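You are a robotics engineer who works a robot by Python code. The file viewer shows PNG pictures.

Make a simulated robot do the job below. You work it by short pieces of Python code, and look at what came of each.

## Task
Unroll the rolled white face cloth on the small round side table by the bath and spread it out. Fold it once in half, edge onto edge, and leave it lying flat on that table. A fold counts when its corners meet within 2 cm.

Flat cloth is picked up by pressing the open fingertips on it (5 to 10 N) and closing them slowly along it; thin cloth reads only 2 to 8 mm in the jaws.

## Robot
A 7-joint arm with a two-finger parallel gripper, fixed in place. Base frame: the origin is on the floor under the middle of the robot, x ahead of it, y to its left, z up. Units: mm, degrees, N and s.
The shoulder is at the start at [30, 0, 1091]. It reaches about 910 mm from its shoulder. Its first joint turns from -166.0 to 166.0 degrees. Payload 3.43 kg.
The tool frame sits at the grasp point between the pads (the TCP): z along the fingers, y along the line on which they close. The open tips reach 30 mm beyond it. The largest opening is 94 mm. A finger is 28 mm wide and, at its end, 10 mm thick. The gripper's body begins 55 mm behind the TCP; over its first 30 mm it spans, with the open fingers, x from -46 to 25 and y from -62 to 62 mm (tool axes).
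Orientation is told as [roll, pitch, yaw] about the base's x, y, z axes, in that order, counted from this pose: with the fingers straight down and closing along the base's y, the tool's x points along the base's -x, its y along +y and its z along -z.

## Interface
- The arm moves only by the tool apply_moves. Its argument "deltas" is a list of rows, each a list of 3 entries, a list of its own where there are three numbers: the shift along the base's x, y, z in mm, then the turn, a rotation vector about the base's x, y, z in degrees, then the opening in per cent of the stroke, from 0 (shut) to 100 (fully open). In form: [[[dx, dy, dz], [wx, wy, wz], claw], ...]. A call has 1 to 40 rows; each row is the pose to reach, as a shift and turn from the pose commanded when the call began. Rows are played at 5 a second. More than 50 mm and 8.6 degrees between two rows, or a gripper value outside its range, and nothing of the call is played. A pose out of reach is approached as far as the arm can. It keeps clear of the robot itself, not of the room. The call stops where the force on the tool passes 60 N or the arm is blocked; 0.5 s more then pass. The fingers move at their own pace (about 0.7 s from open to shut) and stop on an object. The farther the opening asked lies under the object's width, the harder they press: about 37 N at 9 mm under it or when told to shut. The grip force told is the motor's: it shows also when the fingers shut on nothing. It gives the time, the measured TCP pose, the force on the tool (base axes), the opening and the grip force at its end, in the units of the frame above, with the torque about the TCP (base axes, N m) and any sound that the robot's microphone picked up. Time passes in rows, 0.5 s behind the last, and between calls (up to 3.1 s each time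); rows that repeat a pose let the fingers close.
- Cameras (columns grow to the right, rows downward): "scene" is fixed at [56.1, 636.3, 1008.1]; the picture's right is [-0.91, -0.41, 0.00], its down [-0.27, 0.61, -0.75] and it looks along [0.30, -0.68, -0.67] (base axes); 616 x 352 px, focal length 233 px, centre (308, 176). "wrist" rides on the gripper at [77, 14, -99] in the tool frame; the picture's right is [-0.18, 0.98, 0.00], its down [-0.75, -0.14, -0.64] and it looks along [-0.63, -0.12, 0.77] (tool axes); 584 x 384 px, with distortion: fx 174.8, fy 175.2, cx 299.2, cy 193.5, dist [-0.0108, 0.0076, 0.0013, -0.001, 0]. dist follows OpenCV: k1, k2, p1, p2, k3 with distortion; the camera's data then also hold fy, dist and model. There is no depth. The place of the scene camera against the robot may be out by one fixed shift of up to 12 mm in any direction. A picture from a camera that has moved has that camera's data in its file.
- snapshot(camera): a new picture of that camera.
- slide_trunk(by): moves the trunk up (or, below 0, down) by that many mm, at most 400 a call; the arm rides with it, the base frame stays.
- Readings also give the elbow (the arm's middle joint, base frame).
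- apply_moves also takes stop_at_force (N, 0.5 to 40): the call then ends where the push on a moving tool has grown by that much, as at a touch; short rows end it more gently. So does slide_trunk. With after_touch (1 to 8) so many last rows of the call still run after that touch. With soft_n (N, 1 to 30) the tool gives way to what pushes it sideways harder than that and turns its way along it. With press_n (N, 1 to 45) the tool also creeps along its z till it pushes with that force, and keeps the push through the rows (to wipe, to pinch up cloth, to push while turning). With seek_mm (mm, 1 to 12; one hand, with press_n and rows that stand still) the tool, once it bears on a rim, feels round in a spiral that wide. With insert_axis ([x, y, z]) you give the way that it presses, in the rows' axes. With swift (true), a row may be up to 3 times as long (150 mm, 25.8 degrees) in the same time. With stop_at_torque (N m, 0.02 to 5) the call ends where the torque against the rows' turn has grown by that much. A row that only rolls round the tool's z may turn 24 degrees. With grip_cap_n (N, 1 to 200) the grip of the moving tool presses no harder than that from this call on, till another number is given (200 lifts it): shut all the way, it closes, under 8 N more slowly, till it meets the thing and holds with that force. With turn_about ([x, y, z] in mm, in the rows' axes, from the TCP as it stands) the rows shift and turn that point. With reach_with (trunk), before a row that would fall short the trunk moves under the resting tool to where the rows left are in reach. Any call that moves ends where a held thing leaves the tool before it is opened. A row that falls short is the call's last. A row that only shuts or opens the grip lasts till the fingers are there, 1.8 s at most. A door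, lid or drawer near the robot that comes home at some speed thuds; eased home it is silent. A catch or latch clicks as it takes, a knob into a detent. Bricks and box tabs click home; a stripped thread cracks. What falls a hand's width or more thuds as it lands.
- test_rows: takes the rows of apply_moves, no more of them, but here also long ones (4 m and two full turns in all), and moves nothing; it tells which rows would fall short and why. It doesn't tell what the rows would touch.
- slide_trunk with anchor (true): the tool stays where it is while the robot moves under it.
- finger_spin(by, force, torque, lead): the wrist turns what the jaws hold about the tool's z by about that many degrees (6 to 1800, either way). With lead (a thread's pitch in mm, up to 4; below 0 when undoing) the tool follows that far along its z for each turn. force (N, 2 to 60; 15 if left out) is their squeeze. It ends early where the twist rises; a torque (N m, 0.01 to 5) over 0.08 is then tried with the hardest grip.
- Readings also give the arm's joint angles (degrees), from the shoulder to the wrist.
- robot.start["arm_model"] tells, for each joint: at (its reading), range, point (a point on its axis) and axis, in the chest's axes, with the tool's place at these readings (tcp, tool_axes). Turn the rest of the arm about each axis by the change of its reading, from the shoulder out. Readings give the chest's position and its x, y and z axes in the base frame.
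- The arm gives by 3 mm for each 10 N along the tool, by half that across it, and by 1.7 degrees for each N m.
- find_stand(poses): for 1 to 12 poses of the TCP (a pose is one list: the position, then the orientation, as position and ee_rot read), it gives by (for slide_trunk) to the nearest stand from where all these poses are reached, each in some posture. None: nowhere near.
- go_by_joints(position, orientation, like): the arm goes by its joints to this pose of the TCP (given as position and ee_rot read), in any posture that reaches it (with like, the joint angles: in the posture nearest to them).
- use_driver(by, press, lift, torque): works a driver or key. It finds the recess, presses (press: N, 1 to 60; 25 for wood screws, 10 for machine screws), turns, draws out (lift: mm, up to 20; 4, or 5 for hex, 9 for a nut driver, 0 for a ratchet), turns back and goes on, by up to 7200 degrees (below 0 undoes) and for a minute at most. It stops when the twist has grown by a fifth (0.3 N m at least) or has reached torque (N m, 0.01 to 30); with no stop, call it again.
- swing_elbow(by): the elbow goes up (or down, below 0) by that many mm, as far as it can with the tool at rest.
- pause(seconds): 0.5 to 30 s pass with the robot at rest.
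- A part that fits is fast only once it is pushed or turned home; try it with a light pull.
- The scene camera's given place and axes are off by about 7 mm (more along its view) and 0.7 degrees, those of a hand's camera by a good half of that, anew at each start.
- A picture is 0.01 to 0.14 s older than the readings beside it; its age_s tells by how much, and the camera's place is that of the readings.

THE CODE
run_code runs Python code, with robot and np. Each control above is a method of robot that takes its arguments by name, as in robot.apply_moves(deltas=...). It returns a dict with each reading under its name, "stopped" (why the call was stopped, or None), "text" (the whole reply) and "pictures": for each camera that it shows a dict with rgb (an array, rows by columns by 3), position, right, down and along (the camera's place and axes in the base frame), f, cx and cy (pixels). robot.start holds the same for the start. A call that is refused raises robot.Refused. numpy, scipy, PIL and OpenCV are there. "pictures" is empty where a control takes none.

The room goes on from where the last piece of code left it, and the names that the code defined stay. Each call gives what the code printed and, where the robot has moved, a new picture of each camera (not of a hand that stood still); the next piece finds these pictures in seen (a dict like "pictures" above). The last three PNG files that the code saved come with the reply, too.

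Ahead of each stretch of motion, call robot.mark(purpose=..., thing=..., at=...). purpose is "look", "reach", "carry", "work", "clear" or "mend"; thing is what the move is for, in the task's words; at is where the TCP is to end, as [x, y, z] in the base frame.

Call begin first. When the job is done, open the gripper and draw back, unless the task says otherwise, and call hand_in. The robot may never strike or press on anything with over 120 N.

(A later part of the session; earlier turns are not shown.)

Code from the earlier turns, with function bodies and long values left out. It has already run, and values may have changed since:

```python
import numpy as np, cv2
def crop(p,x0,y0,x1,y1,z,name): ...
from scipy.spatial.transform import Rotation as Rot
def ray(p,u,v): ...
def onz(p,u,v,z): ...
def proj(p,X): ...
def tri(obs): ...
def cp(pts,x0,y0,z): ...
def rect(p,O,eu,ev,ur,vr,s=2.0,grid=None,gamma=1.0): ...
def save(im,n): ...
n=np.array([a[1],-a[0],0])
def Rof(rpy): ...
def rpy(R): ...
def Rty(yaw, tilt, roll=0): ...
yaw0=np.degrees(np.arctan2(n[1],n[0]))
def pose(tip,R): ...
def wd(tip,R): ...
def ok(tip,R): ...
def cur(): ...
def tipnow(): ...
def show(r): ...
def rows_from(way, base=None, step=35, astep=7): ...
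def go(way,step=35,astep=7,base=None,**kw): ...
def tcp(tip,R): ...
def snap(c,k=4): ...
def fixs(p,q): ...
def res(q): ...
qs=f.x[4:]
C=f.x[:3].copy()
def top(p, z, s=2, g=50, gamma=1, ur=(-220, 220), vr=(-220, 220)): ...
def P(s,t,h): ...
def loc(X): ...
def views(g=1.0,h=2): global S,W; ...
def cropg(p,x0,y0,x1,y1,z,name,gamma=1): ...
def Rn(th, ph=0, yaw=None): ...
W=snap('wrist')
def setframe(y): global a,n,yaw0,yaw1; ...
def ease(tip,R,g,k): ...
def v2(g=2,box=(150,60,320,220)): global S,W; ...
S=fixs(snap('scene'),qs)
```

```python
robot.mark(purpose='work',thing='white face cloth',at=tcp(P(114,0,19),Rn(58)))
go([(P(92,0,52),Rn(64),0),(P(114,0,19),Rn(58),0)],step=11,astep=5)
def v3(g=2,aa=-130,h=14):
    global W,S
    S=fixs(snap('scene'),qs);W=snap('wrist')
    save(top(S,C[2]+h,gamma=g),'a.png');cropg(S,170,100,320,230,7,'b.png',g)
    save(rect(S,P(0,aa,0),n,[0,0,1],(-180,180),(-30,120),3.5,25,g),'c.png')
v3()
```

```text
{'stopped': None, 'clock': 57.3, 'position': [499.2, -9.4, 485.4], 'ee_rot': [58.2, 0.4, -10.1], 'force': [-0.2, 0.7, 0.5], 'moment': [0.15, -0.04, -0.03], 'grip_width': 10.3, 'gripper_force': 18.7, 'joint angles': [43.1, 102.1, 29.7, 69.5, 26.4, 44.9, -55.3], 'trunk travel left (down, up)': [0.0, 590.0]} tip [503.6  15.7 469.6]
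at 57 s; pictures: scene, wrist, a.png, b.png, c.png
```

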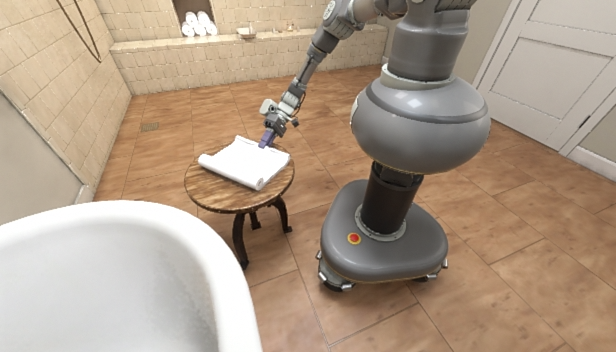

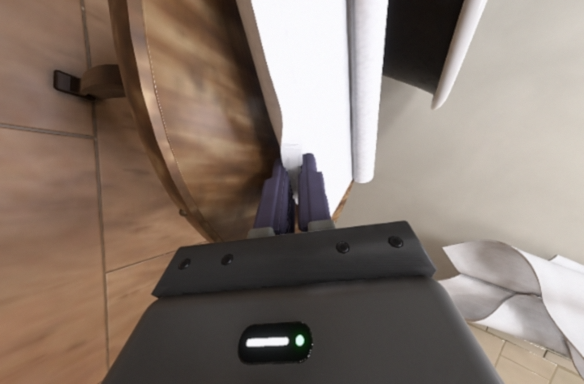

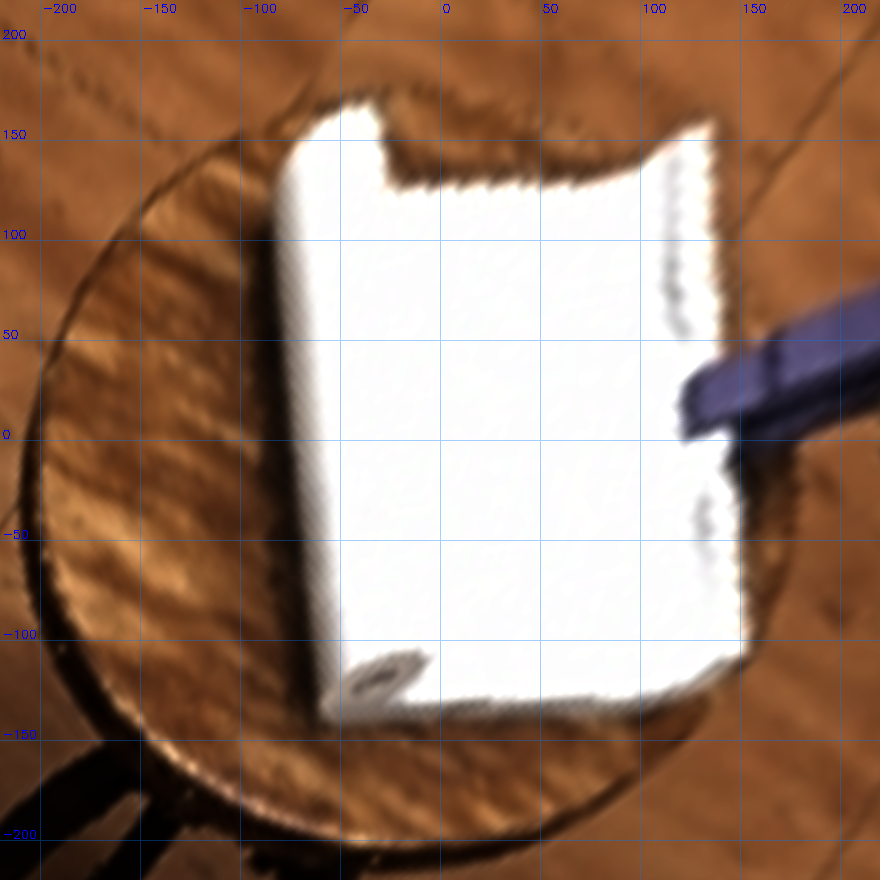

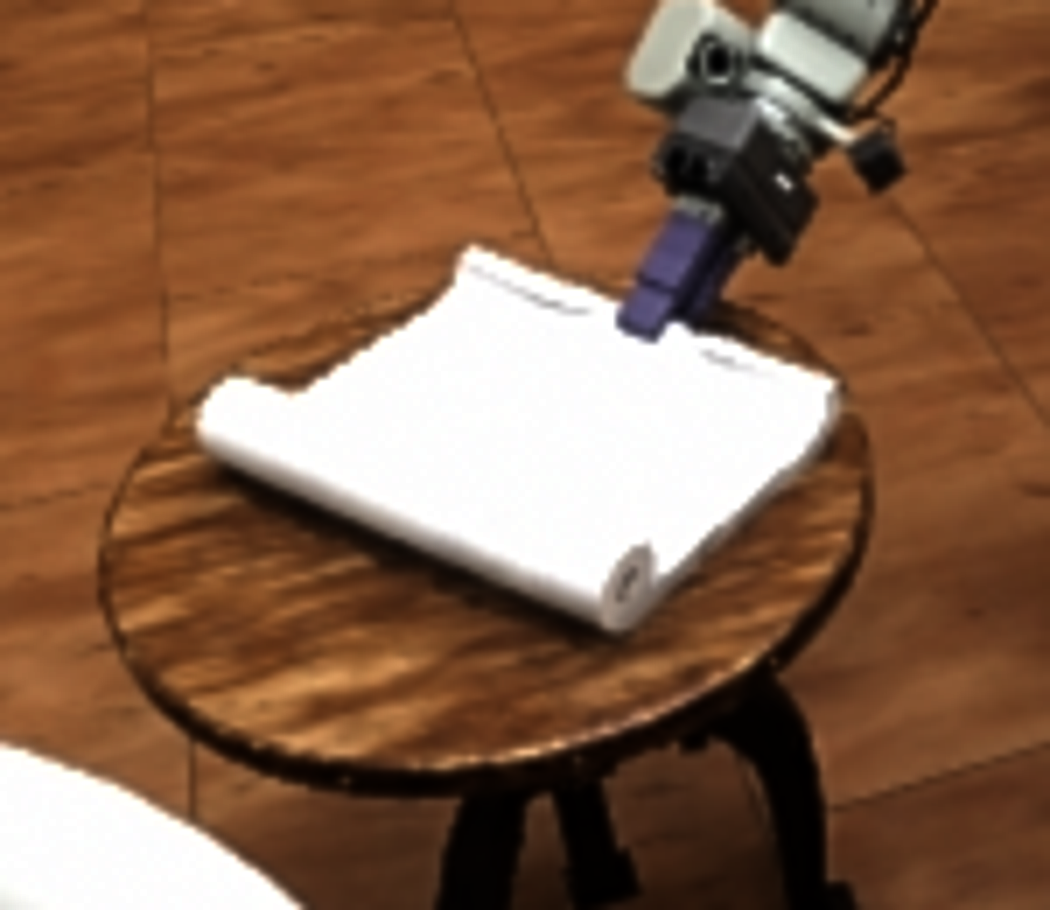

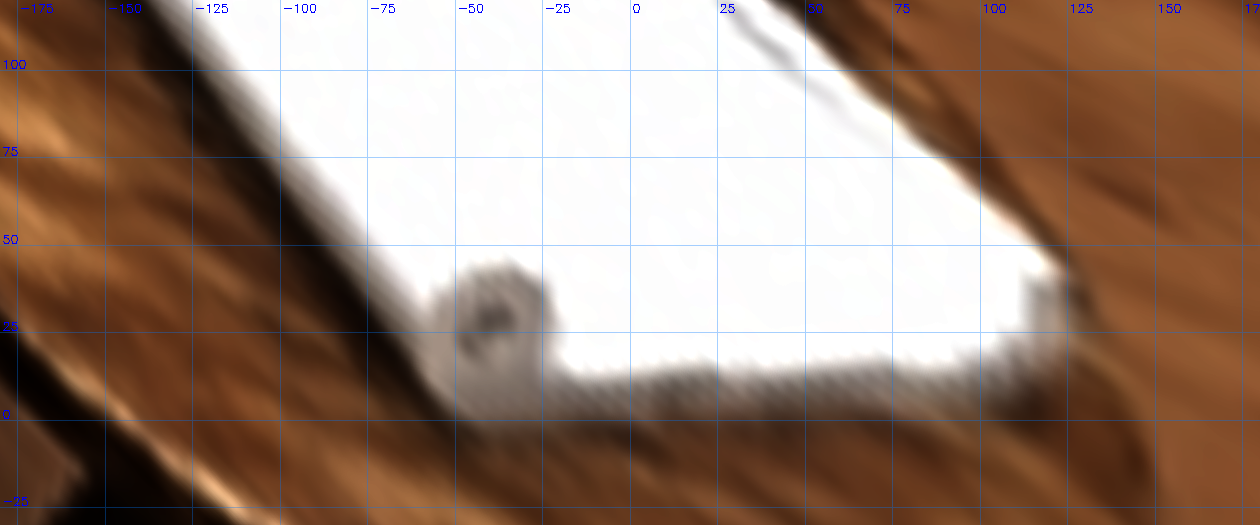

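```python
robot.mark(purpose='clear',thing='white face cloth',at=tcp(P(145,0,52),Rn(58)))
go([(P(110,0,26),Rn(58),28,3),(P(145,0,50),Rn(58),30)],step=15)
def Ra(t=0,ro=0,dy=0): return Rty(yaw0+dy,t,ro)   # fingers side by side along the edge; t>0: tips lean to -n
R=Ra(5,0,3)
way=[(P(130,0,95),Rot.from_rotvec(0.3*Rot.from_matrix(R@Rn(58).T).as_rotvec()).as_matrix()@Rn(58),50),(P(0,0,105),R,100)]
print(robot.test_rows(deltas=rows_from(way,step=30,astep=8))['text'])
robot.mark(purpose='reach',thing='curled end of the face cloth',at=tcp(P(0,0,105),R))
go(way,step=30,astep=8)
v3()
```

```text
{'stopped': None, 'clock': 59.5, 'position': [493.3, -39.8, 515.7], 'ee_rot': [57.8, -0.1, -9.9], 'force': [0.6, -0.5, -0.4], 'moment': [0.01, 0.01, 0.02], 'grip_width': 28.6, 'gripper_force': 0.0, 'joint angles': [46.3, 97.1, 28.8, 73.7, 25.7, 46.3, -55.2], 'trunk travel left (down, up)': [0.0, 590.0]} tip [497.7 -14.8 499.7]
every row is in reach
{'stopped': None, 'clock': 62.7, 'position': [524.7, 123.8, 582.1], 'ee_rot': [-0.1, 4.6, -97.2], 'force': [-0.6, 0.2, 0.2], 'moment': [0.0, 0.02, -0.02], 'grip_width': 93.4, 'gripper_force': 0.0, 'joint angles': [12.9, 76.2, 35.0, 91.2, 114.9, -32.6, -25.4], 'trunk travel left (down, up)': [0.0, 590.0]} tip [524.9 126.2 552.2]
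at 63 s; pictures: scene, wrist, a.png, b.png, c.png
```

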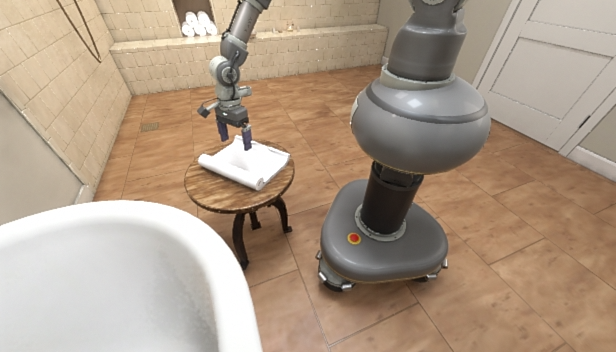

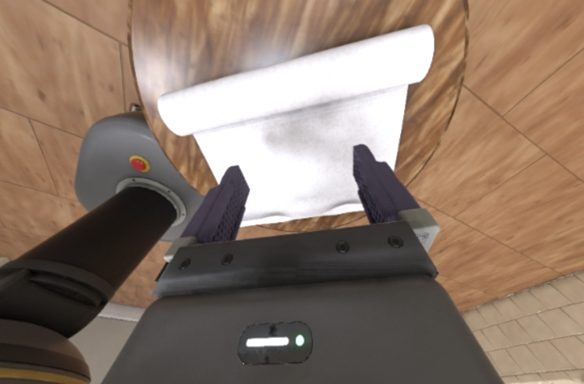

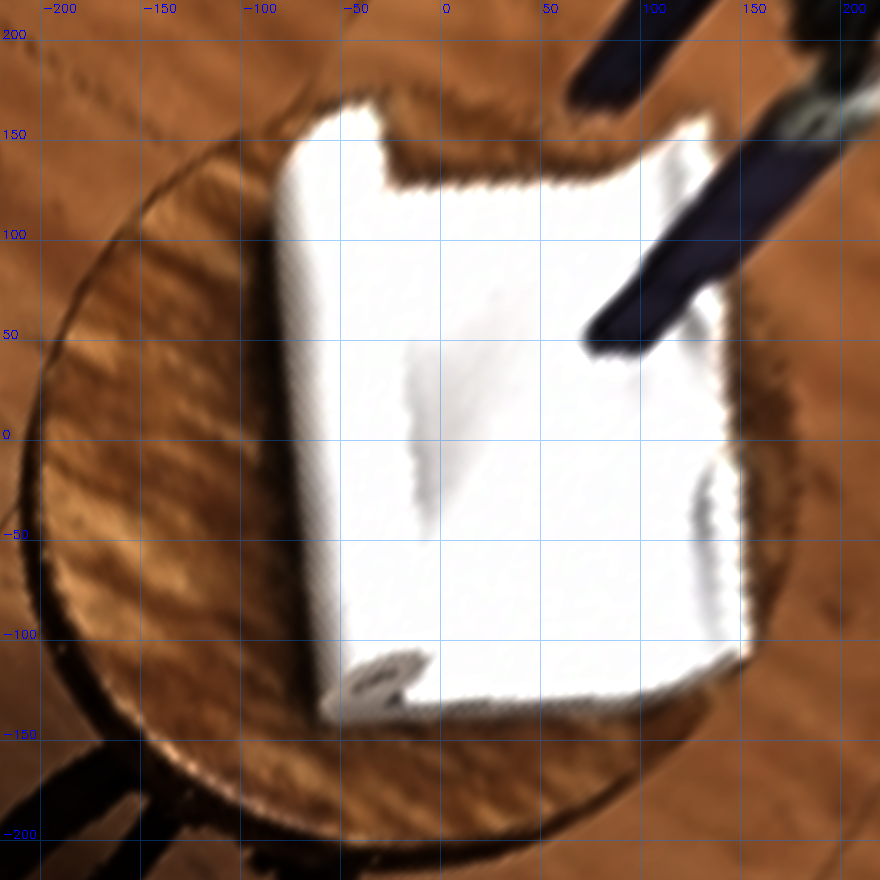

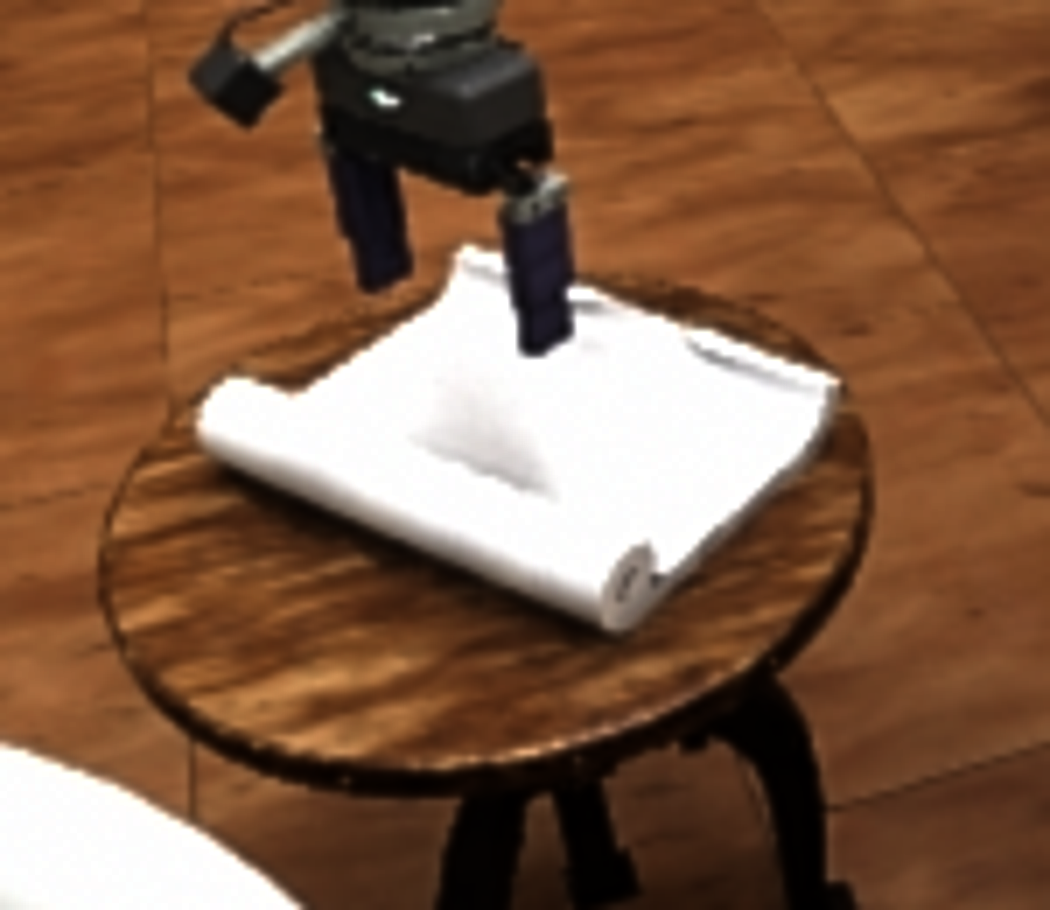

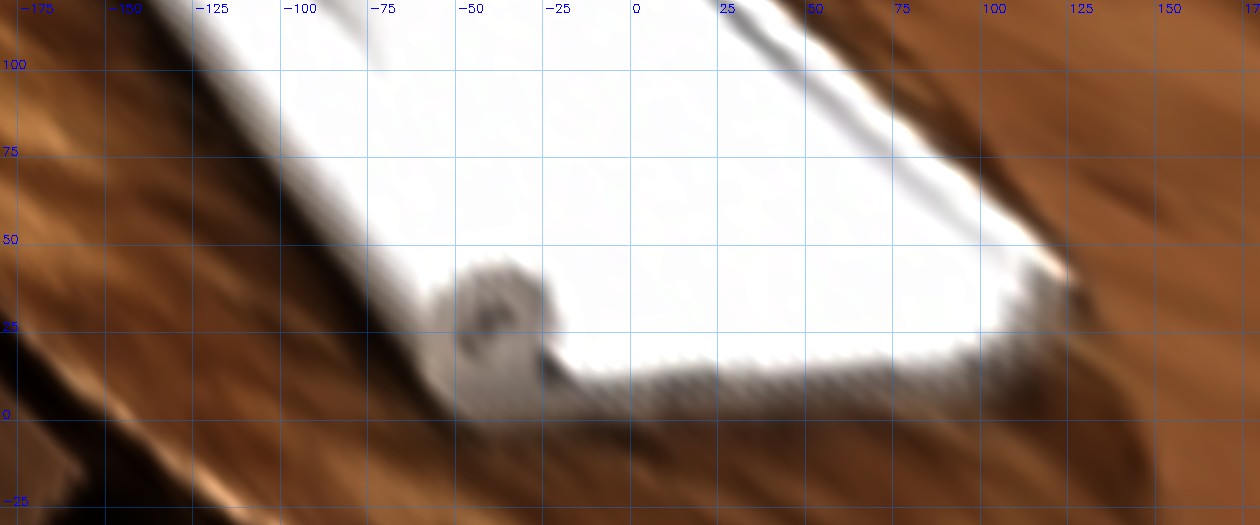

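```python
print(loc(W['position']))
save(top(W,C[2]+24,s=2.5,g=25,gamma=2.5),'a.png')
cropg(W,140,0,460,250,4,'b.png',3)
```

```text
[-66.6  11.9 237.9]
at 63 s; pictures: a.png, b.png
```

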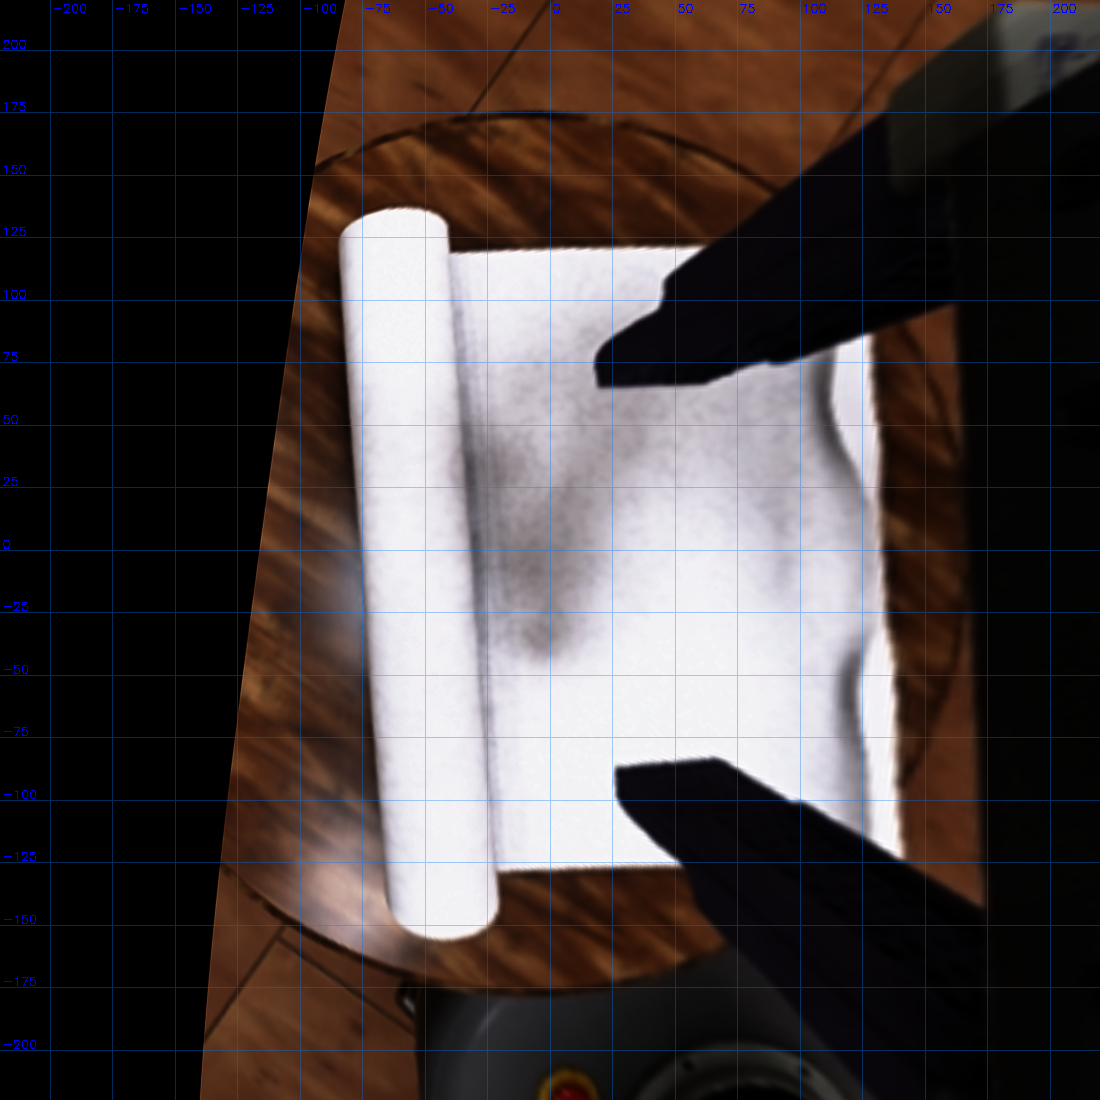

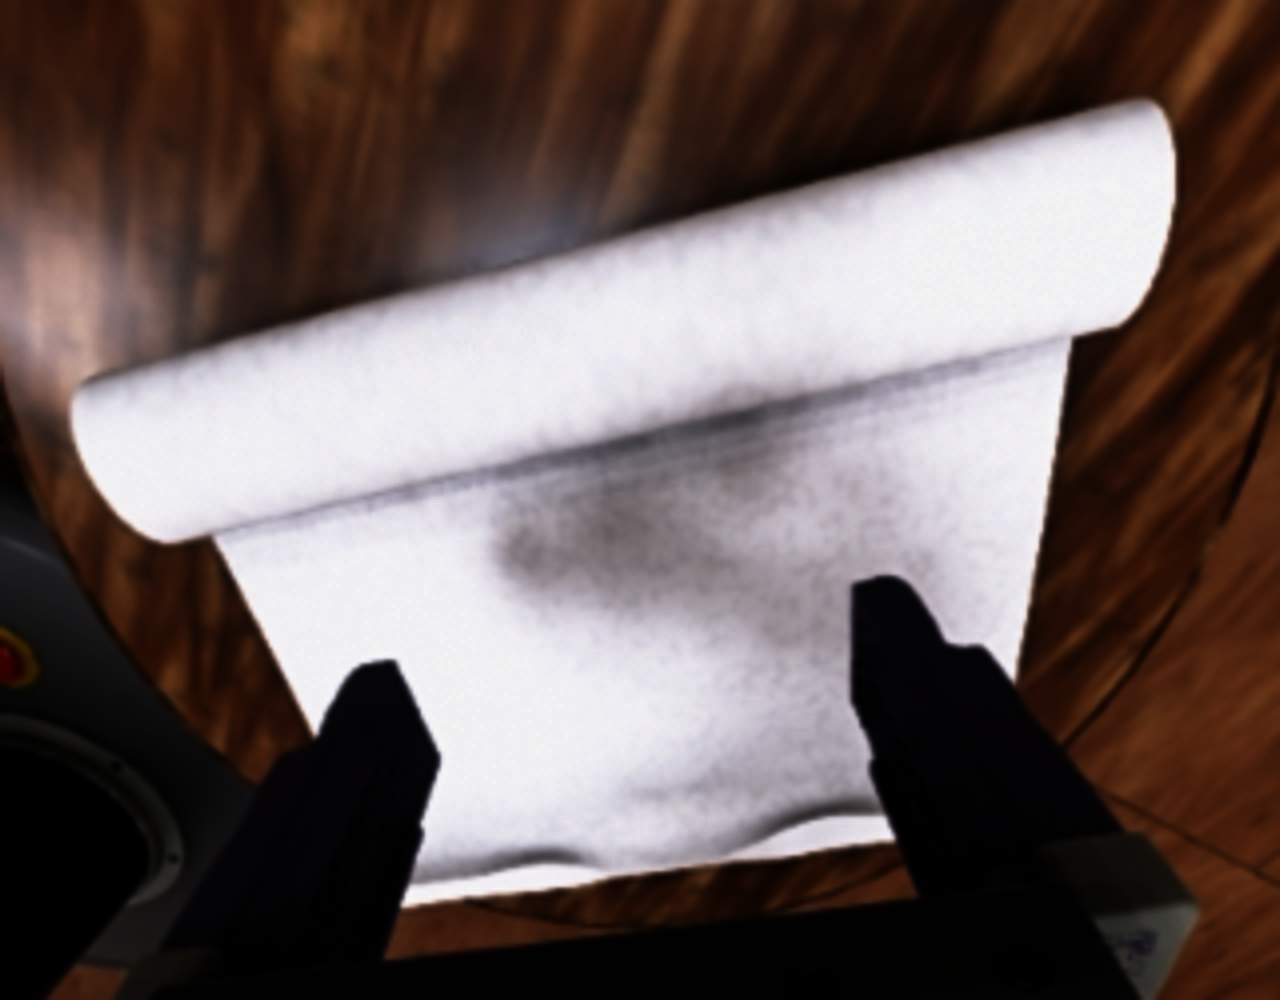

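```python
R=Ra(3,0,4)
way=[(P(-24,-3,56),R,100),(P(-31,-3,42),R,100,2),(P(-40,-3,39),R,100),(P(-96,-7,35),R,100),(P(-112,-8,32),R,100)]
print(robot.test_rows(deltas=rows_from(way,step=9))['text'])
robot.mark(purpose='work',thing='curled end of the face cloth',at=tcp(P(-112,-8,32),R))
rows=[]
way=[(P(-24,-3,56),R,100)]+[(P(s_,t_,h_),R,100) for s_,t_,h_ in [(-27,-3,48),(-31,-3,42),(-40,-3,39),(-49,-4,38.4),(-58,-4,37.8),(-67,-5,37.1),(-77,-6,36.4),(-86,-6,35.7),(-96,-7,35),(-104,-7,33.5),(-112,-8,32)]]
go(way,step=20)
def v4(g=2.5,h=14,aa=-130):
    global W,S
    S=fixs(snap('scene'),qs);W=snap('wrist')
    print('cam',loc(W['position']))
    cropg(W,60,0,560,260,2,'a.png',g);cropg(S,170,110,320,225,7,'b.png',2)
    save(rect(S,P(0,aa,0),n,[0,0,1],(-180,180),(-30,120),3.5,25,2),'c.png')
v4()
```

```text
every row is in reach
{'stopped': None, 'clock': 65.9, 'position': [535.5, 237.3, 511.8], 'ee_rot': [0.1, 3.0, -96.0], 'force': [0.8, 0.9, 0.3], 'moment': [-0.02, -0.04, -0.01], 'grip_width': 93.4, 'gripper_force': 0.1, 'joint angles': [-2.4, 90.2, 37.1, 70.0, 115.8, -38.5, -23.9], 'trunk travel left (down, up)': [0.0, 590.0]} tip [535.7 238.9 481.8]
cam [-183.4    0.8  166. ]
at 66 s; pictures: scene, wrist, a.png, b.png, c.png
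```

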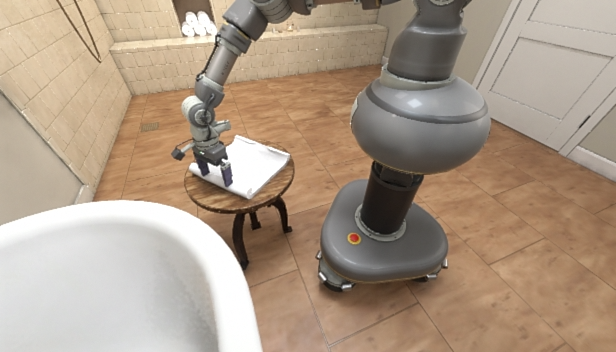

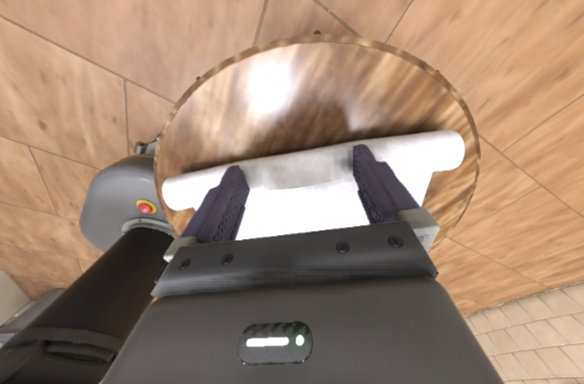

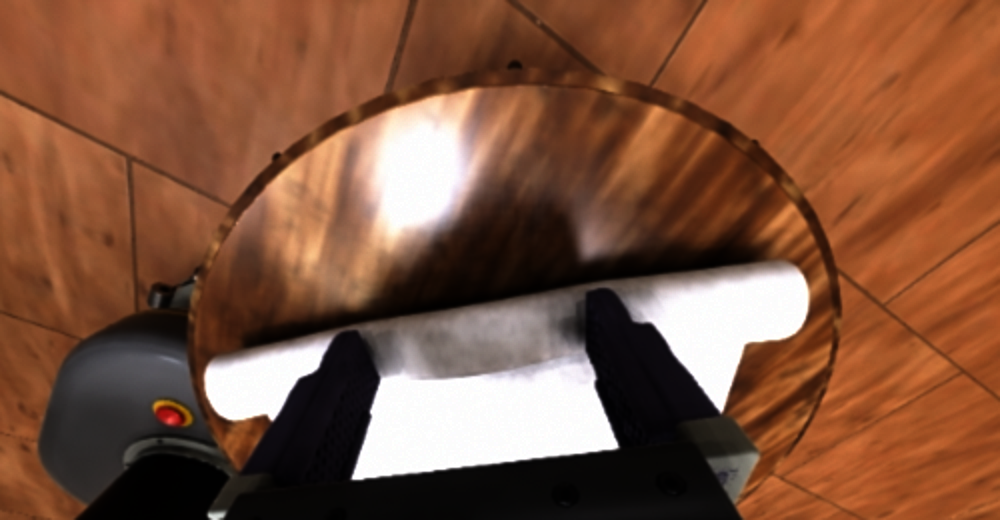

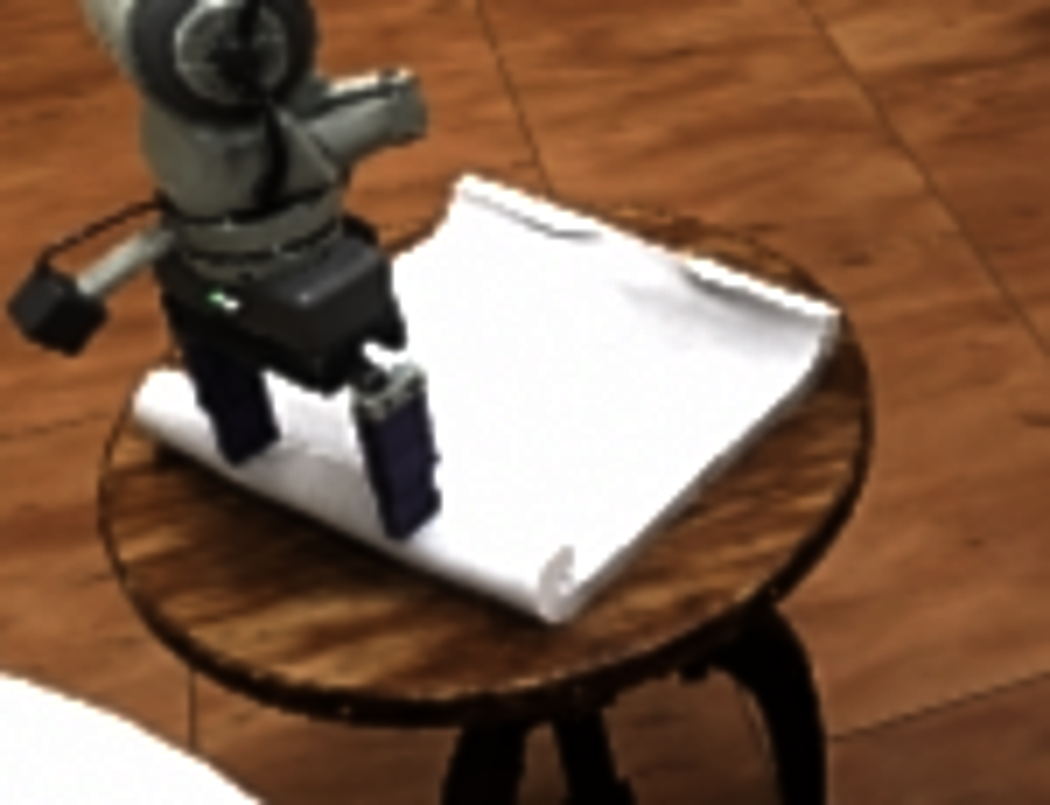

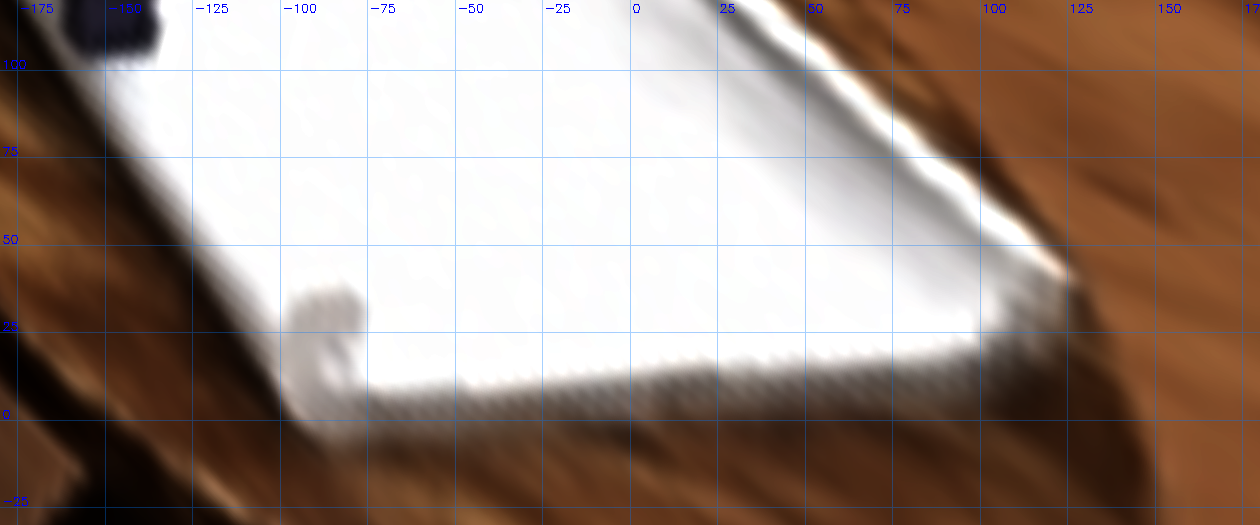

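```python
for uv in [(440,378),(440,311),(805,300),(790,338),(240,420),(210,360)]:
    print(uv,loc(onz(W,60+uv[0]/2,uv[1]/2,C[2]+35)))
R=Ra(2,0,4)
robot.mark(purpose='work',thing='curled end of the face cloth',at=tcp(P(-126,-8,19),R))
go([(P(-111,-8,50),R,100,2),(P(-85,-6,54),R,100),(P(-62,-5,48),R,100),(P(-56,-4,24),R,100,2)],step=15)
v4()
```

```text
(440, 378) [-92.7 -28.6  35. ]
(440, 311) [-125.4  -22.6   35. ]
(805, 300) [-114.2  121.3   35. ]
(790, 338) [-97.1 122.5  35. ]
(240, 420) [ -78.2 -134.6   35. ]
(210, 360) [-113.9 -129.1   35. ]
{'stopped': None, 'clock': 68.0, 'position': [530.7, 182.3, 503.9], 'ee_rot': [-0.1, 2.5, -96.0], 'force': [0.3, 0.2, 1.4], 'moment': [0.01, -0.03, 0.02], 'grip_width': 93.4, 'gripper_force': 0.0, 'joint angles': [3.2, 89.0, 34.8, 75.4, 113.2, -35.7, -24.4], 'trunk travel left (down, up)': [0.0, 590.0]} tip [530.8 183.6 473.9]
cam [-130.7    7.6  156.7]
at 68 s; pictures: scene, wrist, a.png, b.png, c.png
```

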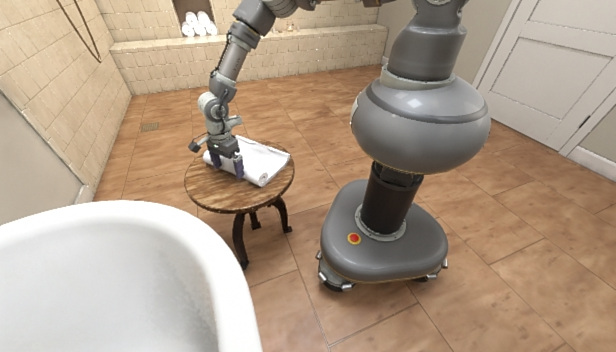

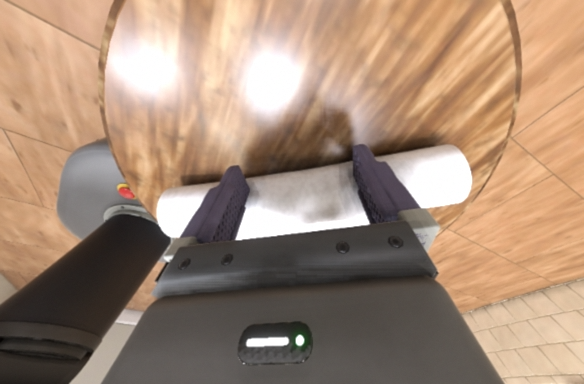

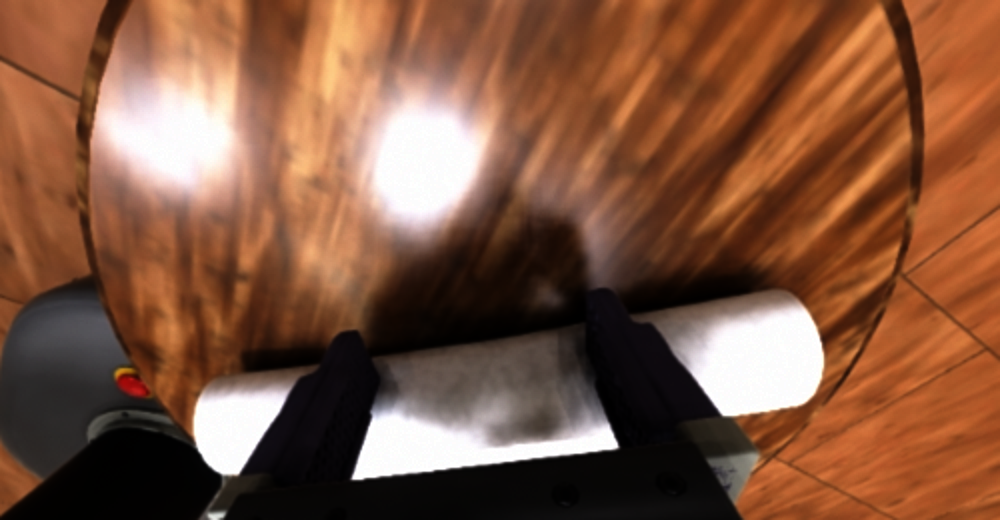

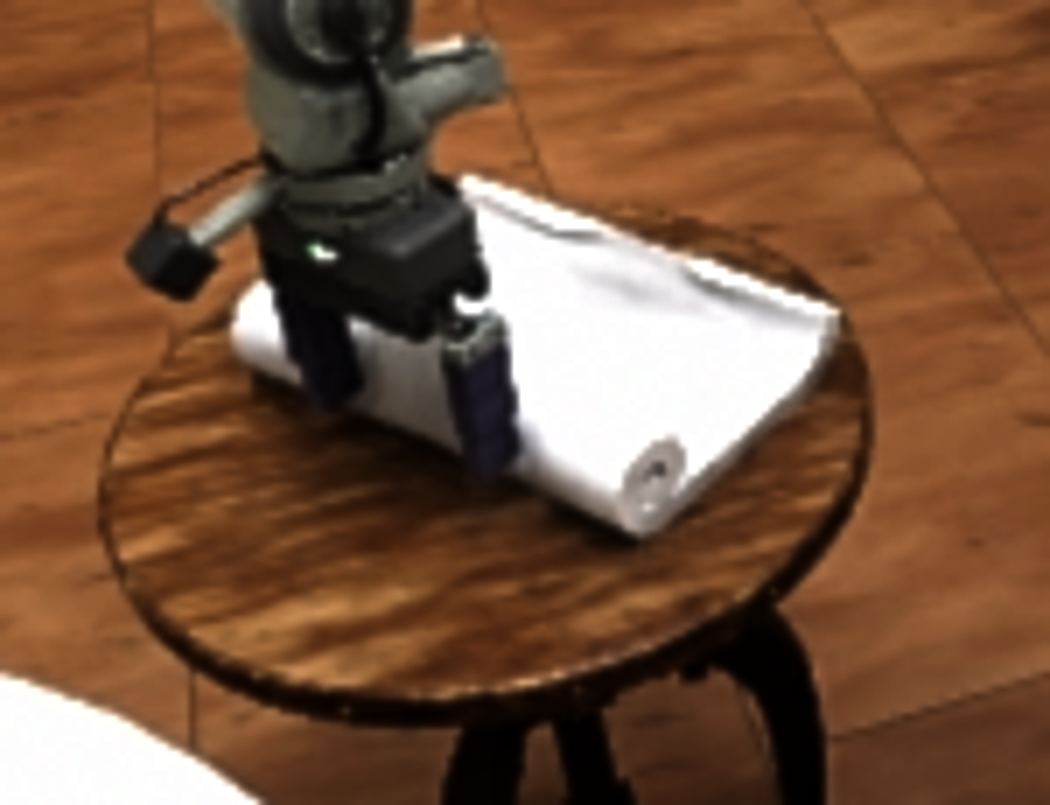

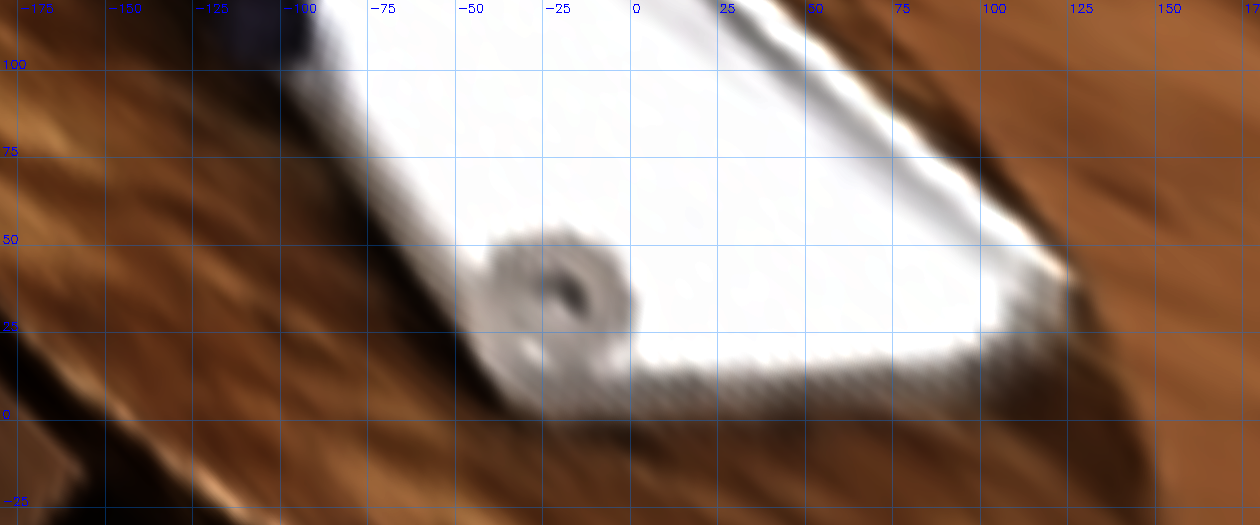

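```python
R=Ra(2,0,4)
robot.mark(purpose='mend',thing='curled end of the face cloth',at=tcp(P(5,-1,72),R))
go([(P(-66,-5,45),R,100),(P(-64,-5,72),R,100),(P(-35,-3,80),R,100),(P(5,-1,72),R,100)],step=20)
v4()
save(top(W,C[2]+26,s=2.5,g=25,gamma=2.5),'a.png')
```

```text
{'stopped': None, 'clock': 70.5, 'position': [522.3, 120.7, 549.7], 'ee_rot': [0.2, 2.0, -96.0], 'force': [0.7, -0.9, -0.6], 'moment': [0.04, 0.0, -0.02], 'grip_width': 93.4, 'gripper_force': 0.0, 'joint angles': [10.4, 79.9, 32.6, 88.0, 112.3, -32.8, -24.2], 'trunk travel left (down, up)': [0.0, 590.0]} tip [522.5 121.7 519.7]
cam [-68.4   6.7 203.1]
at 70 s; pictures: scene, wrist, b.png, c.png, a.png
```

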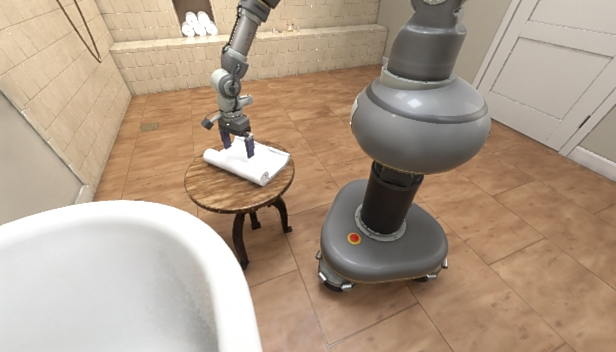

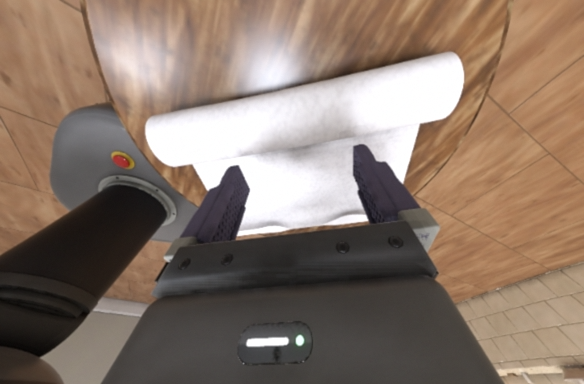

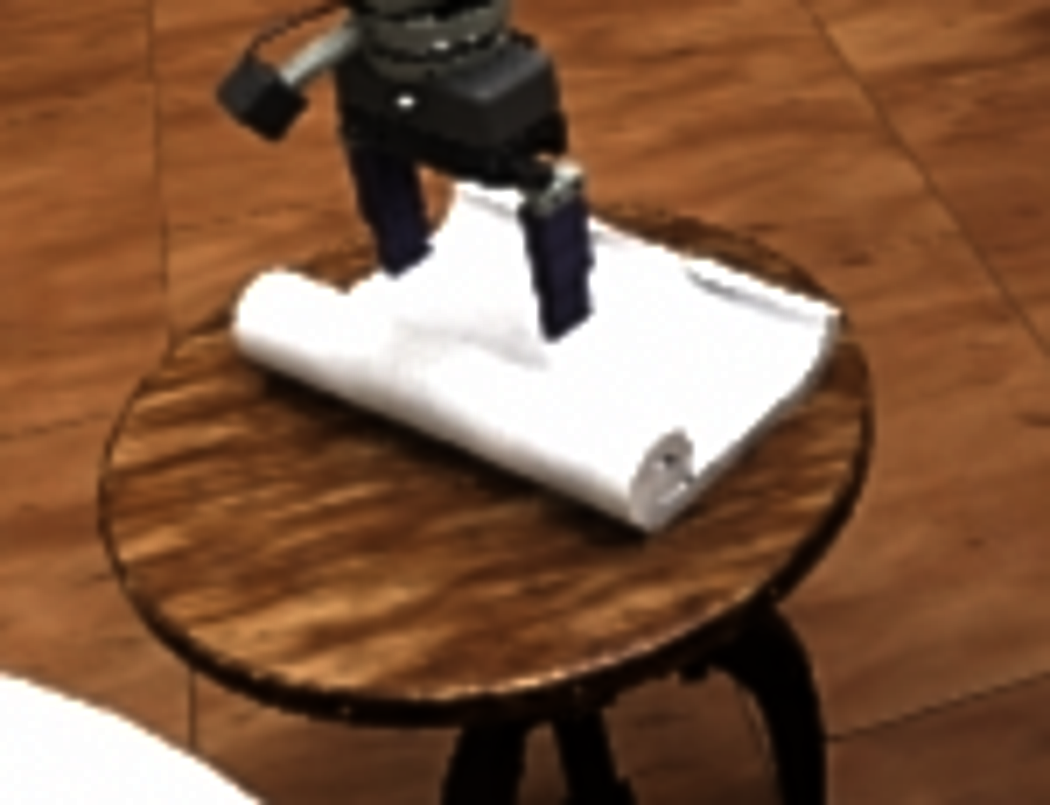

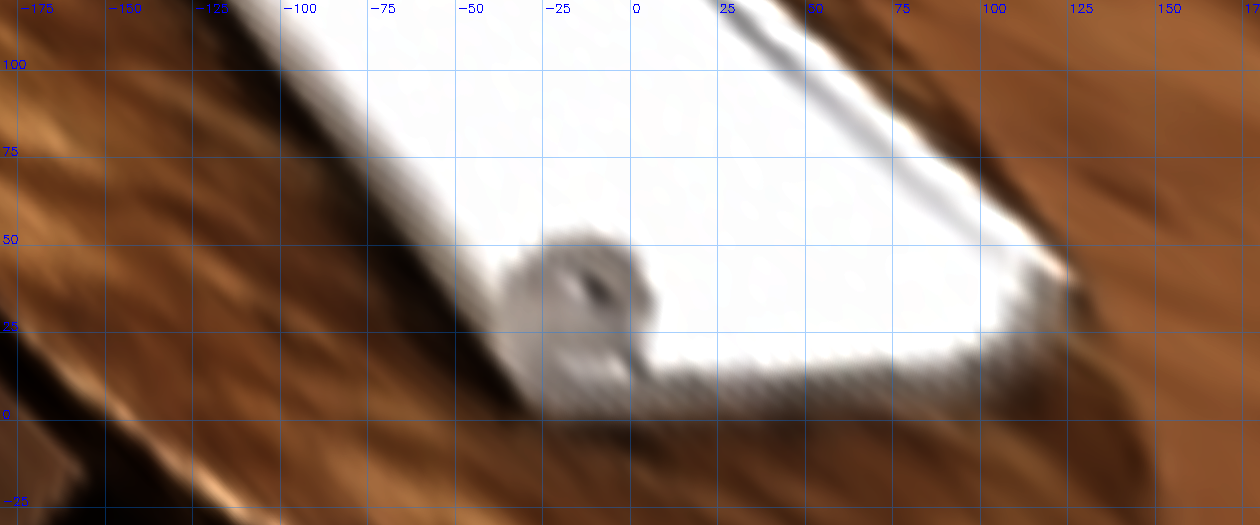

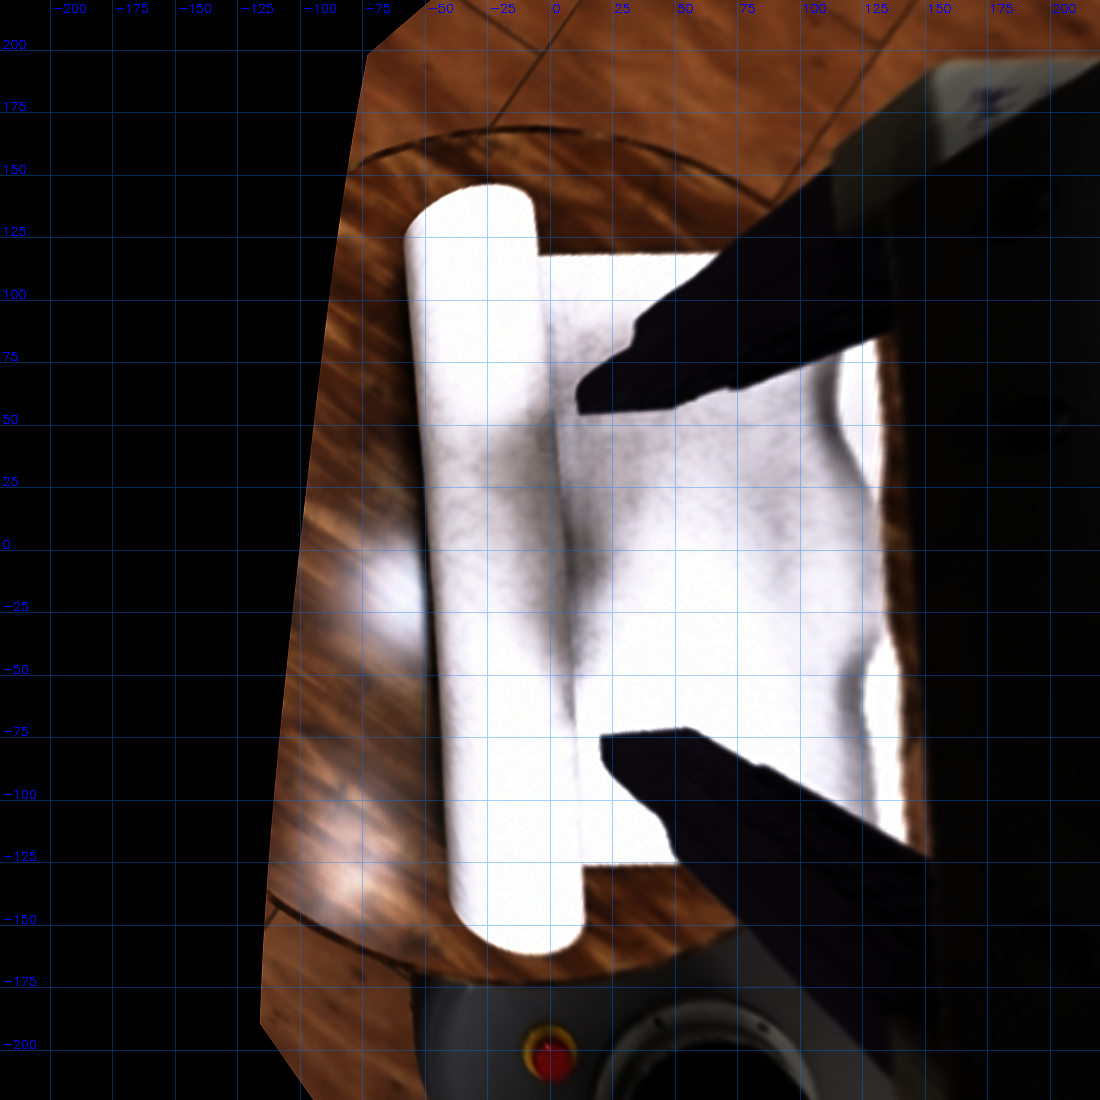

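```python
R=Ra(0,0,4)
robot.mark(purpose='work',thing='raised edge of the face cloth',at=tcp(P(134,-80,12),R))
go([(P(60,-62,52),R,62),(P(88,-82,26),R,50),(P(106,-81,24),R,50,2),(P(122,-80,23),R,50,2),(P(132,-80,18),R,50,2)],step=25)
rows=[[[0,0,-1.5*i],[0,0,0],50.] for i in range(1,11)]
show(robot.apply_moves(deltas=rows,stop_at_force=6))
print(loc(tipnow()))
v4()
```

```text
{'stopped': None, 'clock': 73.4, 'position': [422.3, 11.3, 497.5], 'ee_rot': [-0.2, -0.1, -95.8], 'force': [0.1, 0.0, 0.6], 'moment': [-0.01, -0.01, 0.0], 'grip_width': 47.1, 'gripper_force': 0.1, 'joint angles': [8.6, 77.6, 11.0, 104.8, 79.9, -11.0, 9.9], 'trunk travel left (down, up)': [0.0, 590.0]} tip [422.2  11.3 467.5]
{'stopped': "stopped in row 7: the force on the tool changed by as much as was asked; the commanded pose now lies on the row's line, as far along as the tool got", 'clock': 75.3, 'position': [422.3, 11.4, 491.4], 'ee_rot': [-0.2, -0.1, -95.8], 'force': [-0.7, -0.1, 2.7], 'moment': [0.01, -0.02, 0.0], 'grip_width': 47.1, 'gripper_force': 0.1, 'joint angles': [8.6, 78.2, 10.8, 104.2, 79.6, -10.9, 10.0], 'trunk travel left (down, up)': [0.0, 590.0]} tip [422.2  11.4 461.4]
["stopped in row 7: the force on the tool changed by as much as was asked; the commanded pose now lies on the row's line, as far along as the tool got"]
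[131.8 -80.3  12.4]
cam [ 52.8 -72.7 143. ]
at 75 s; pictures: scene, wrist, a.png, b.png, c.png
```

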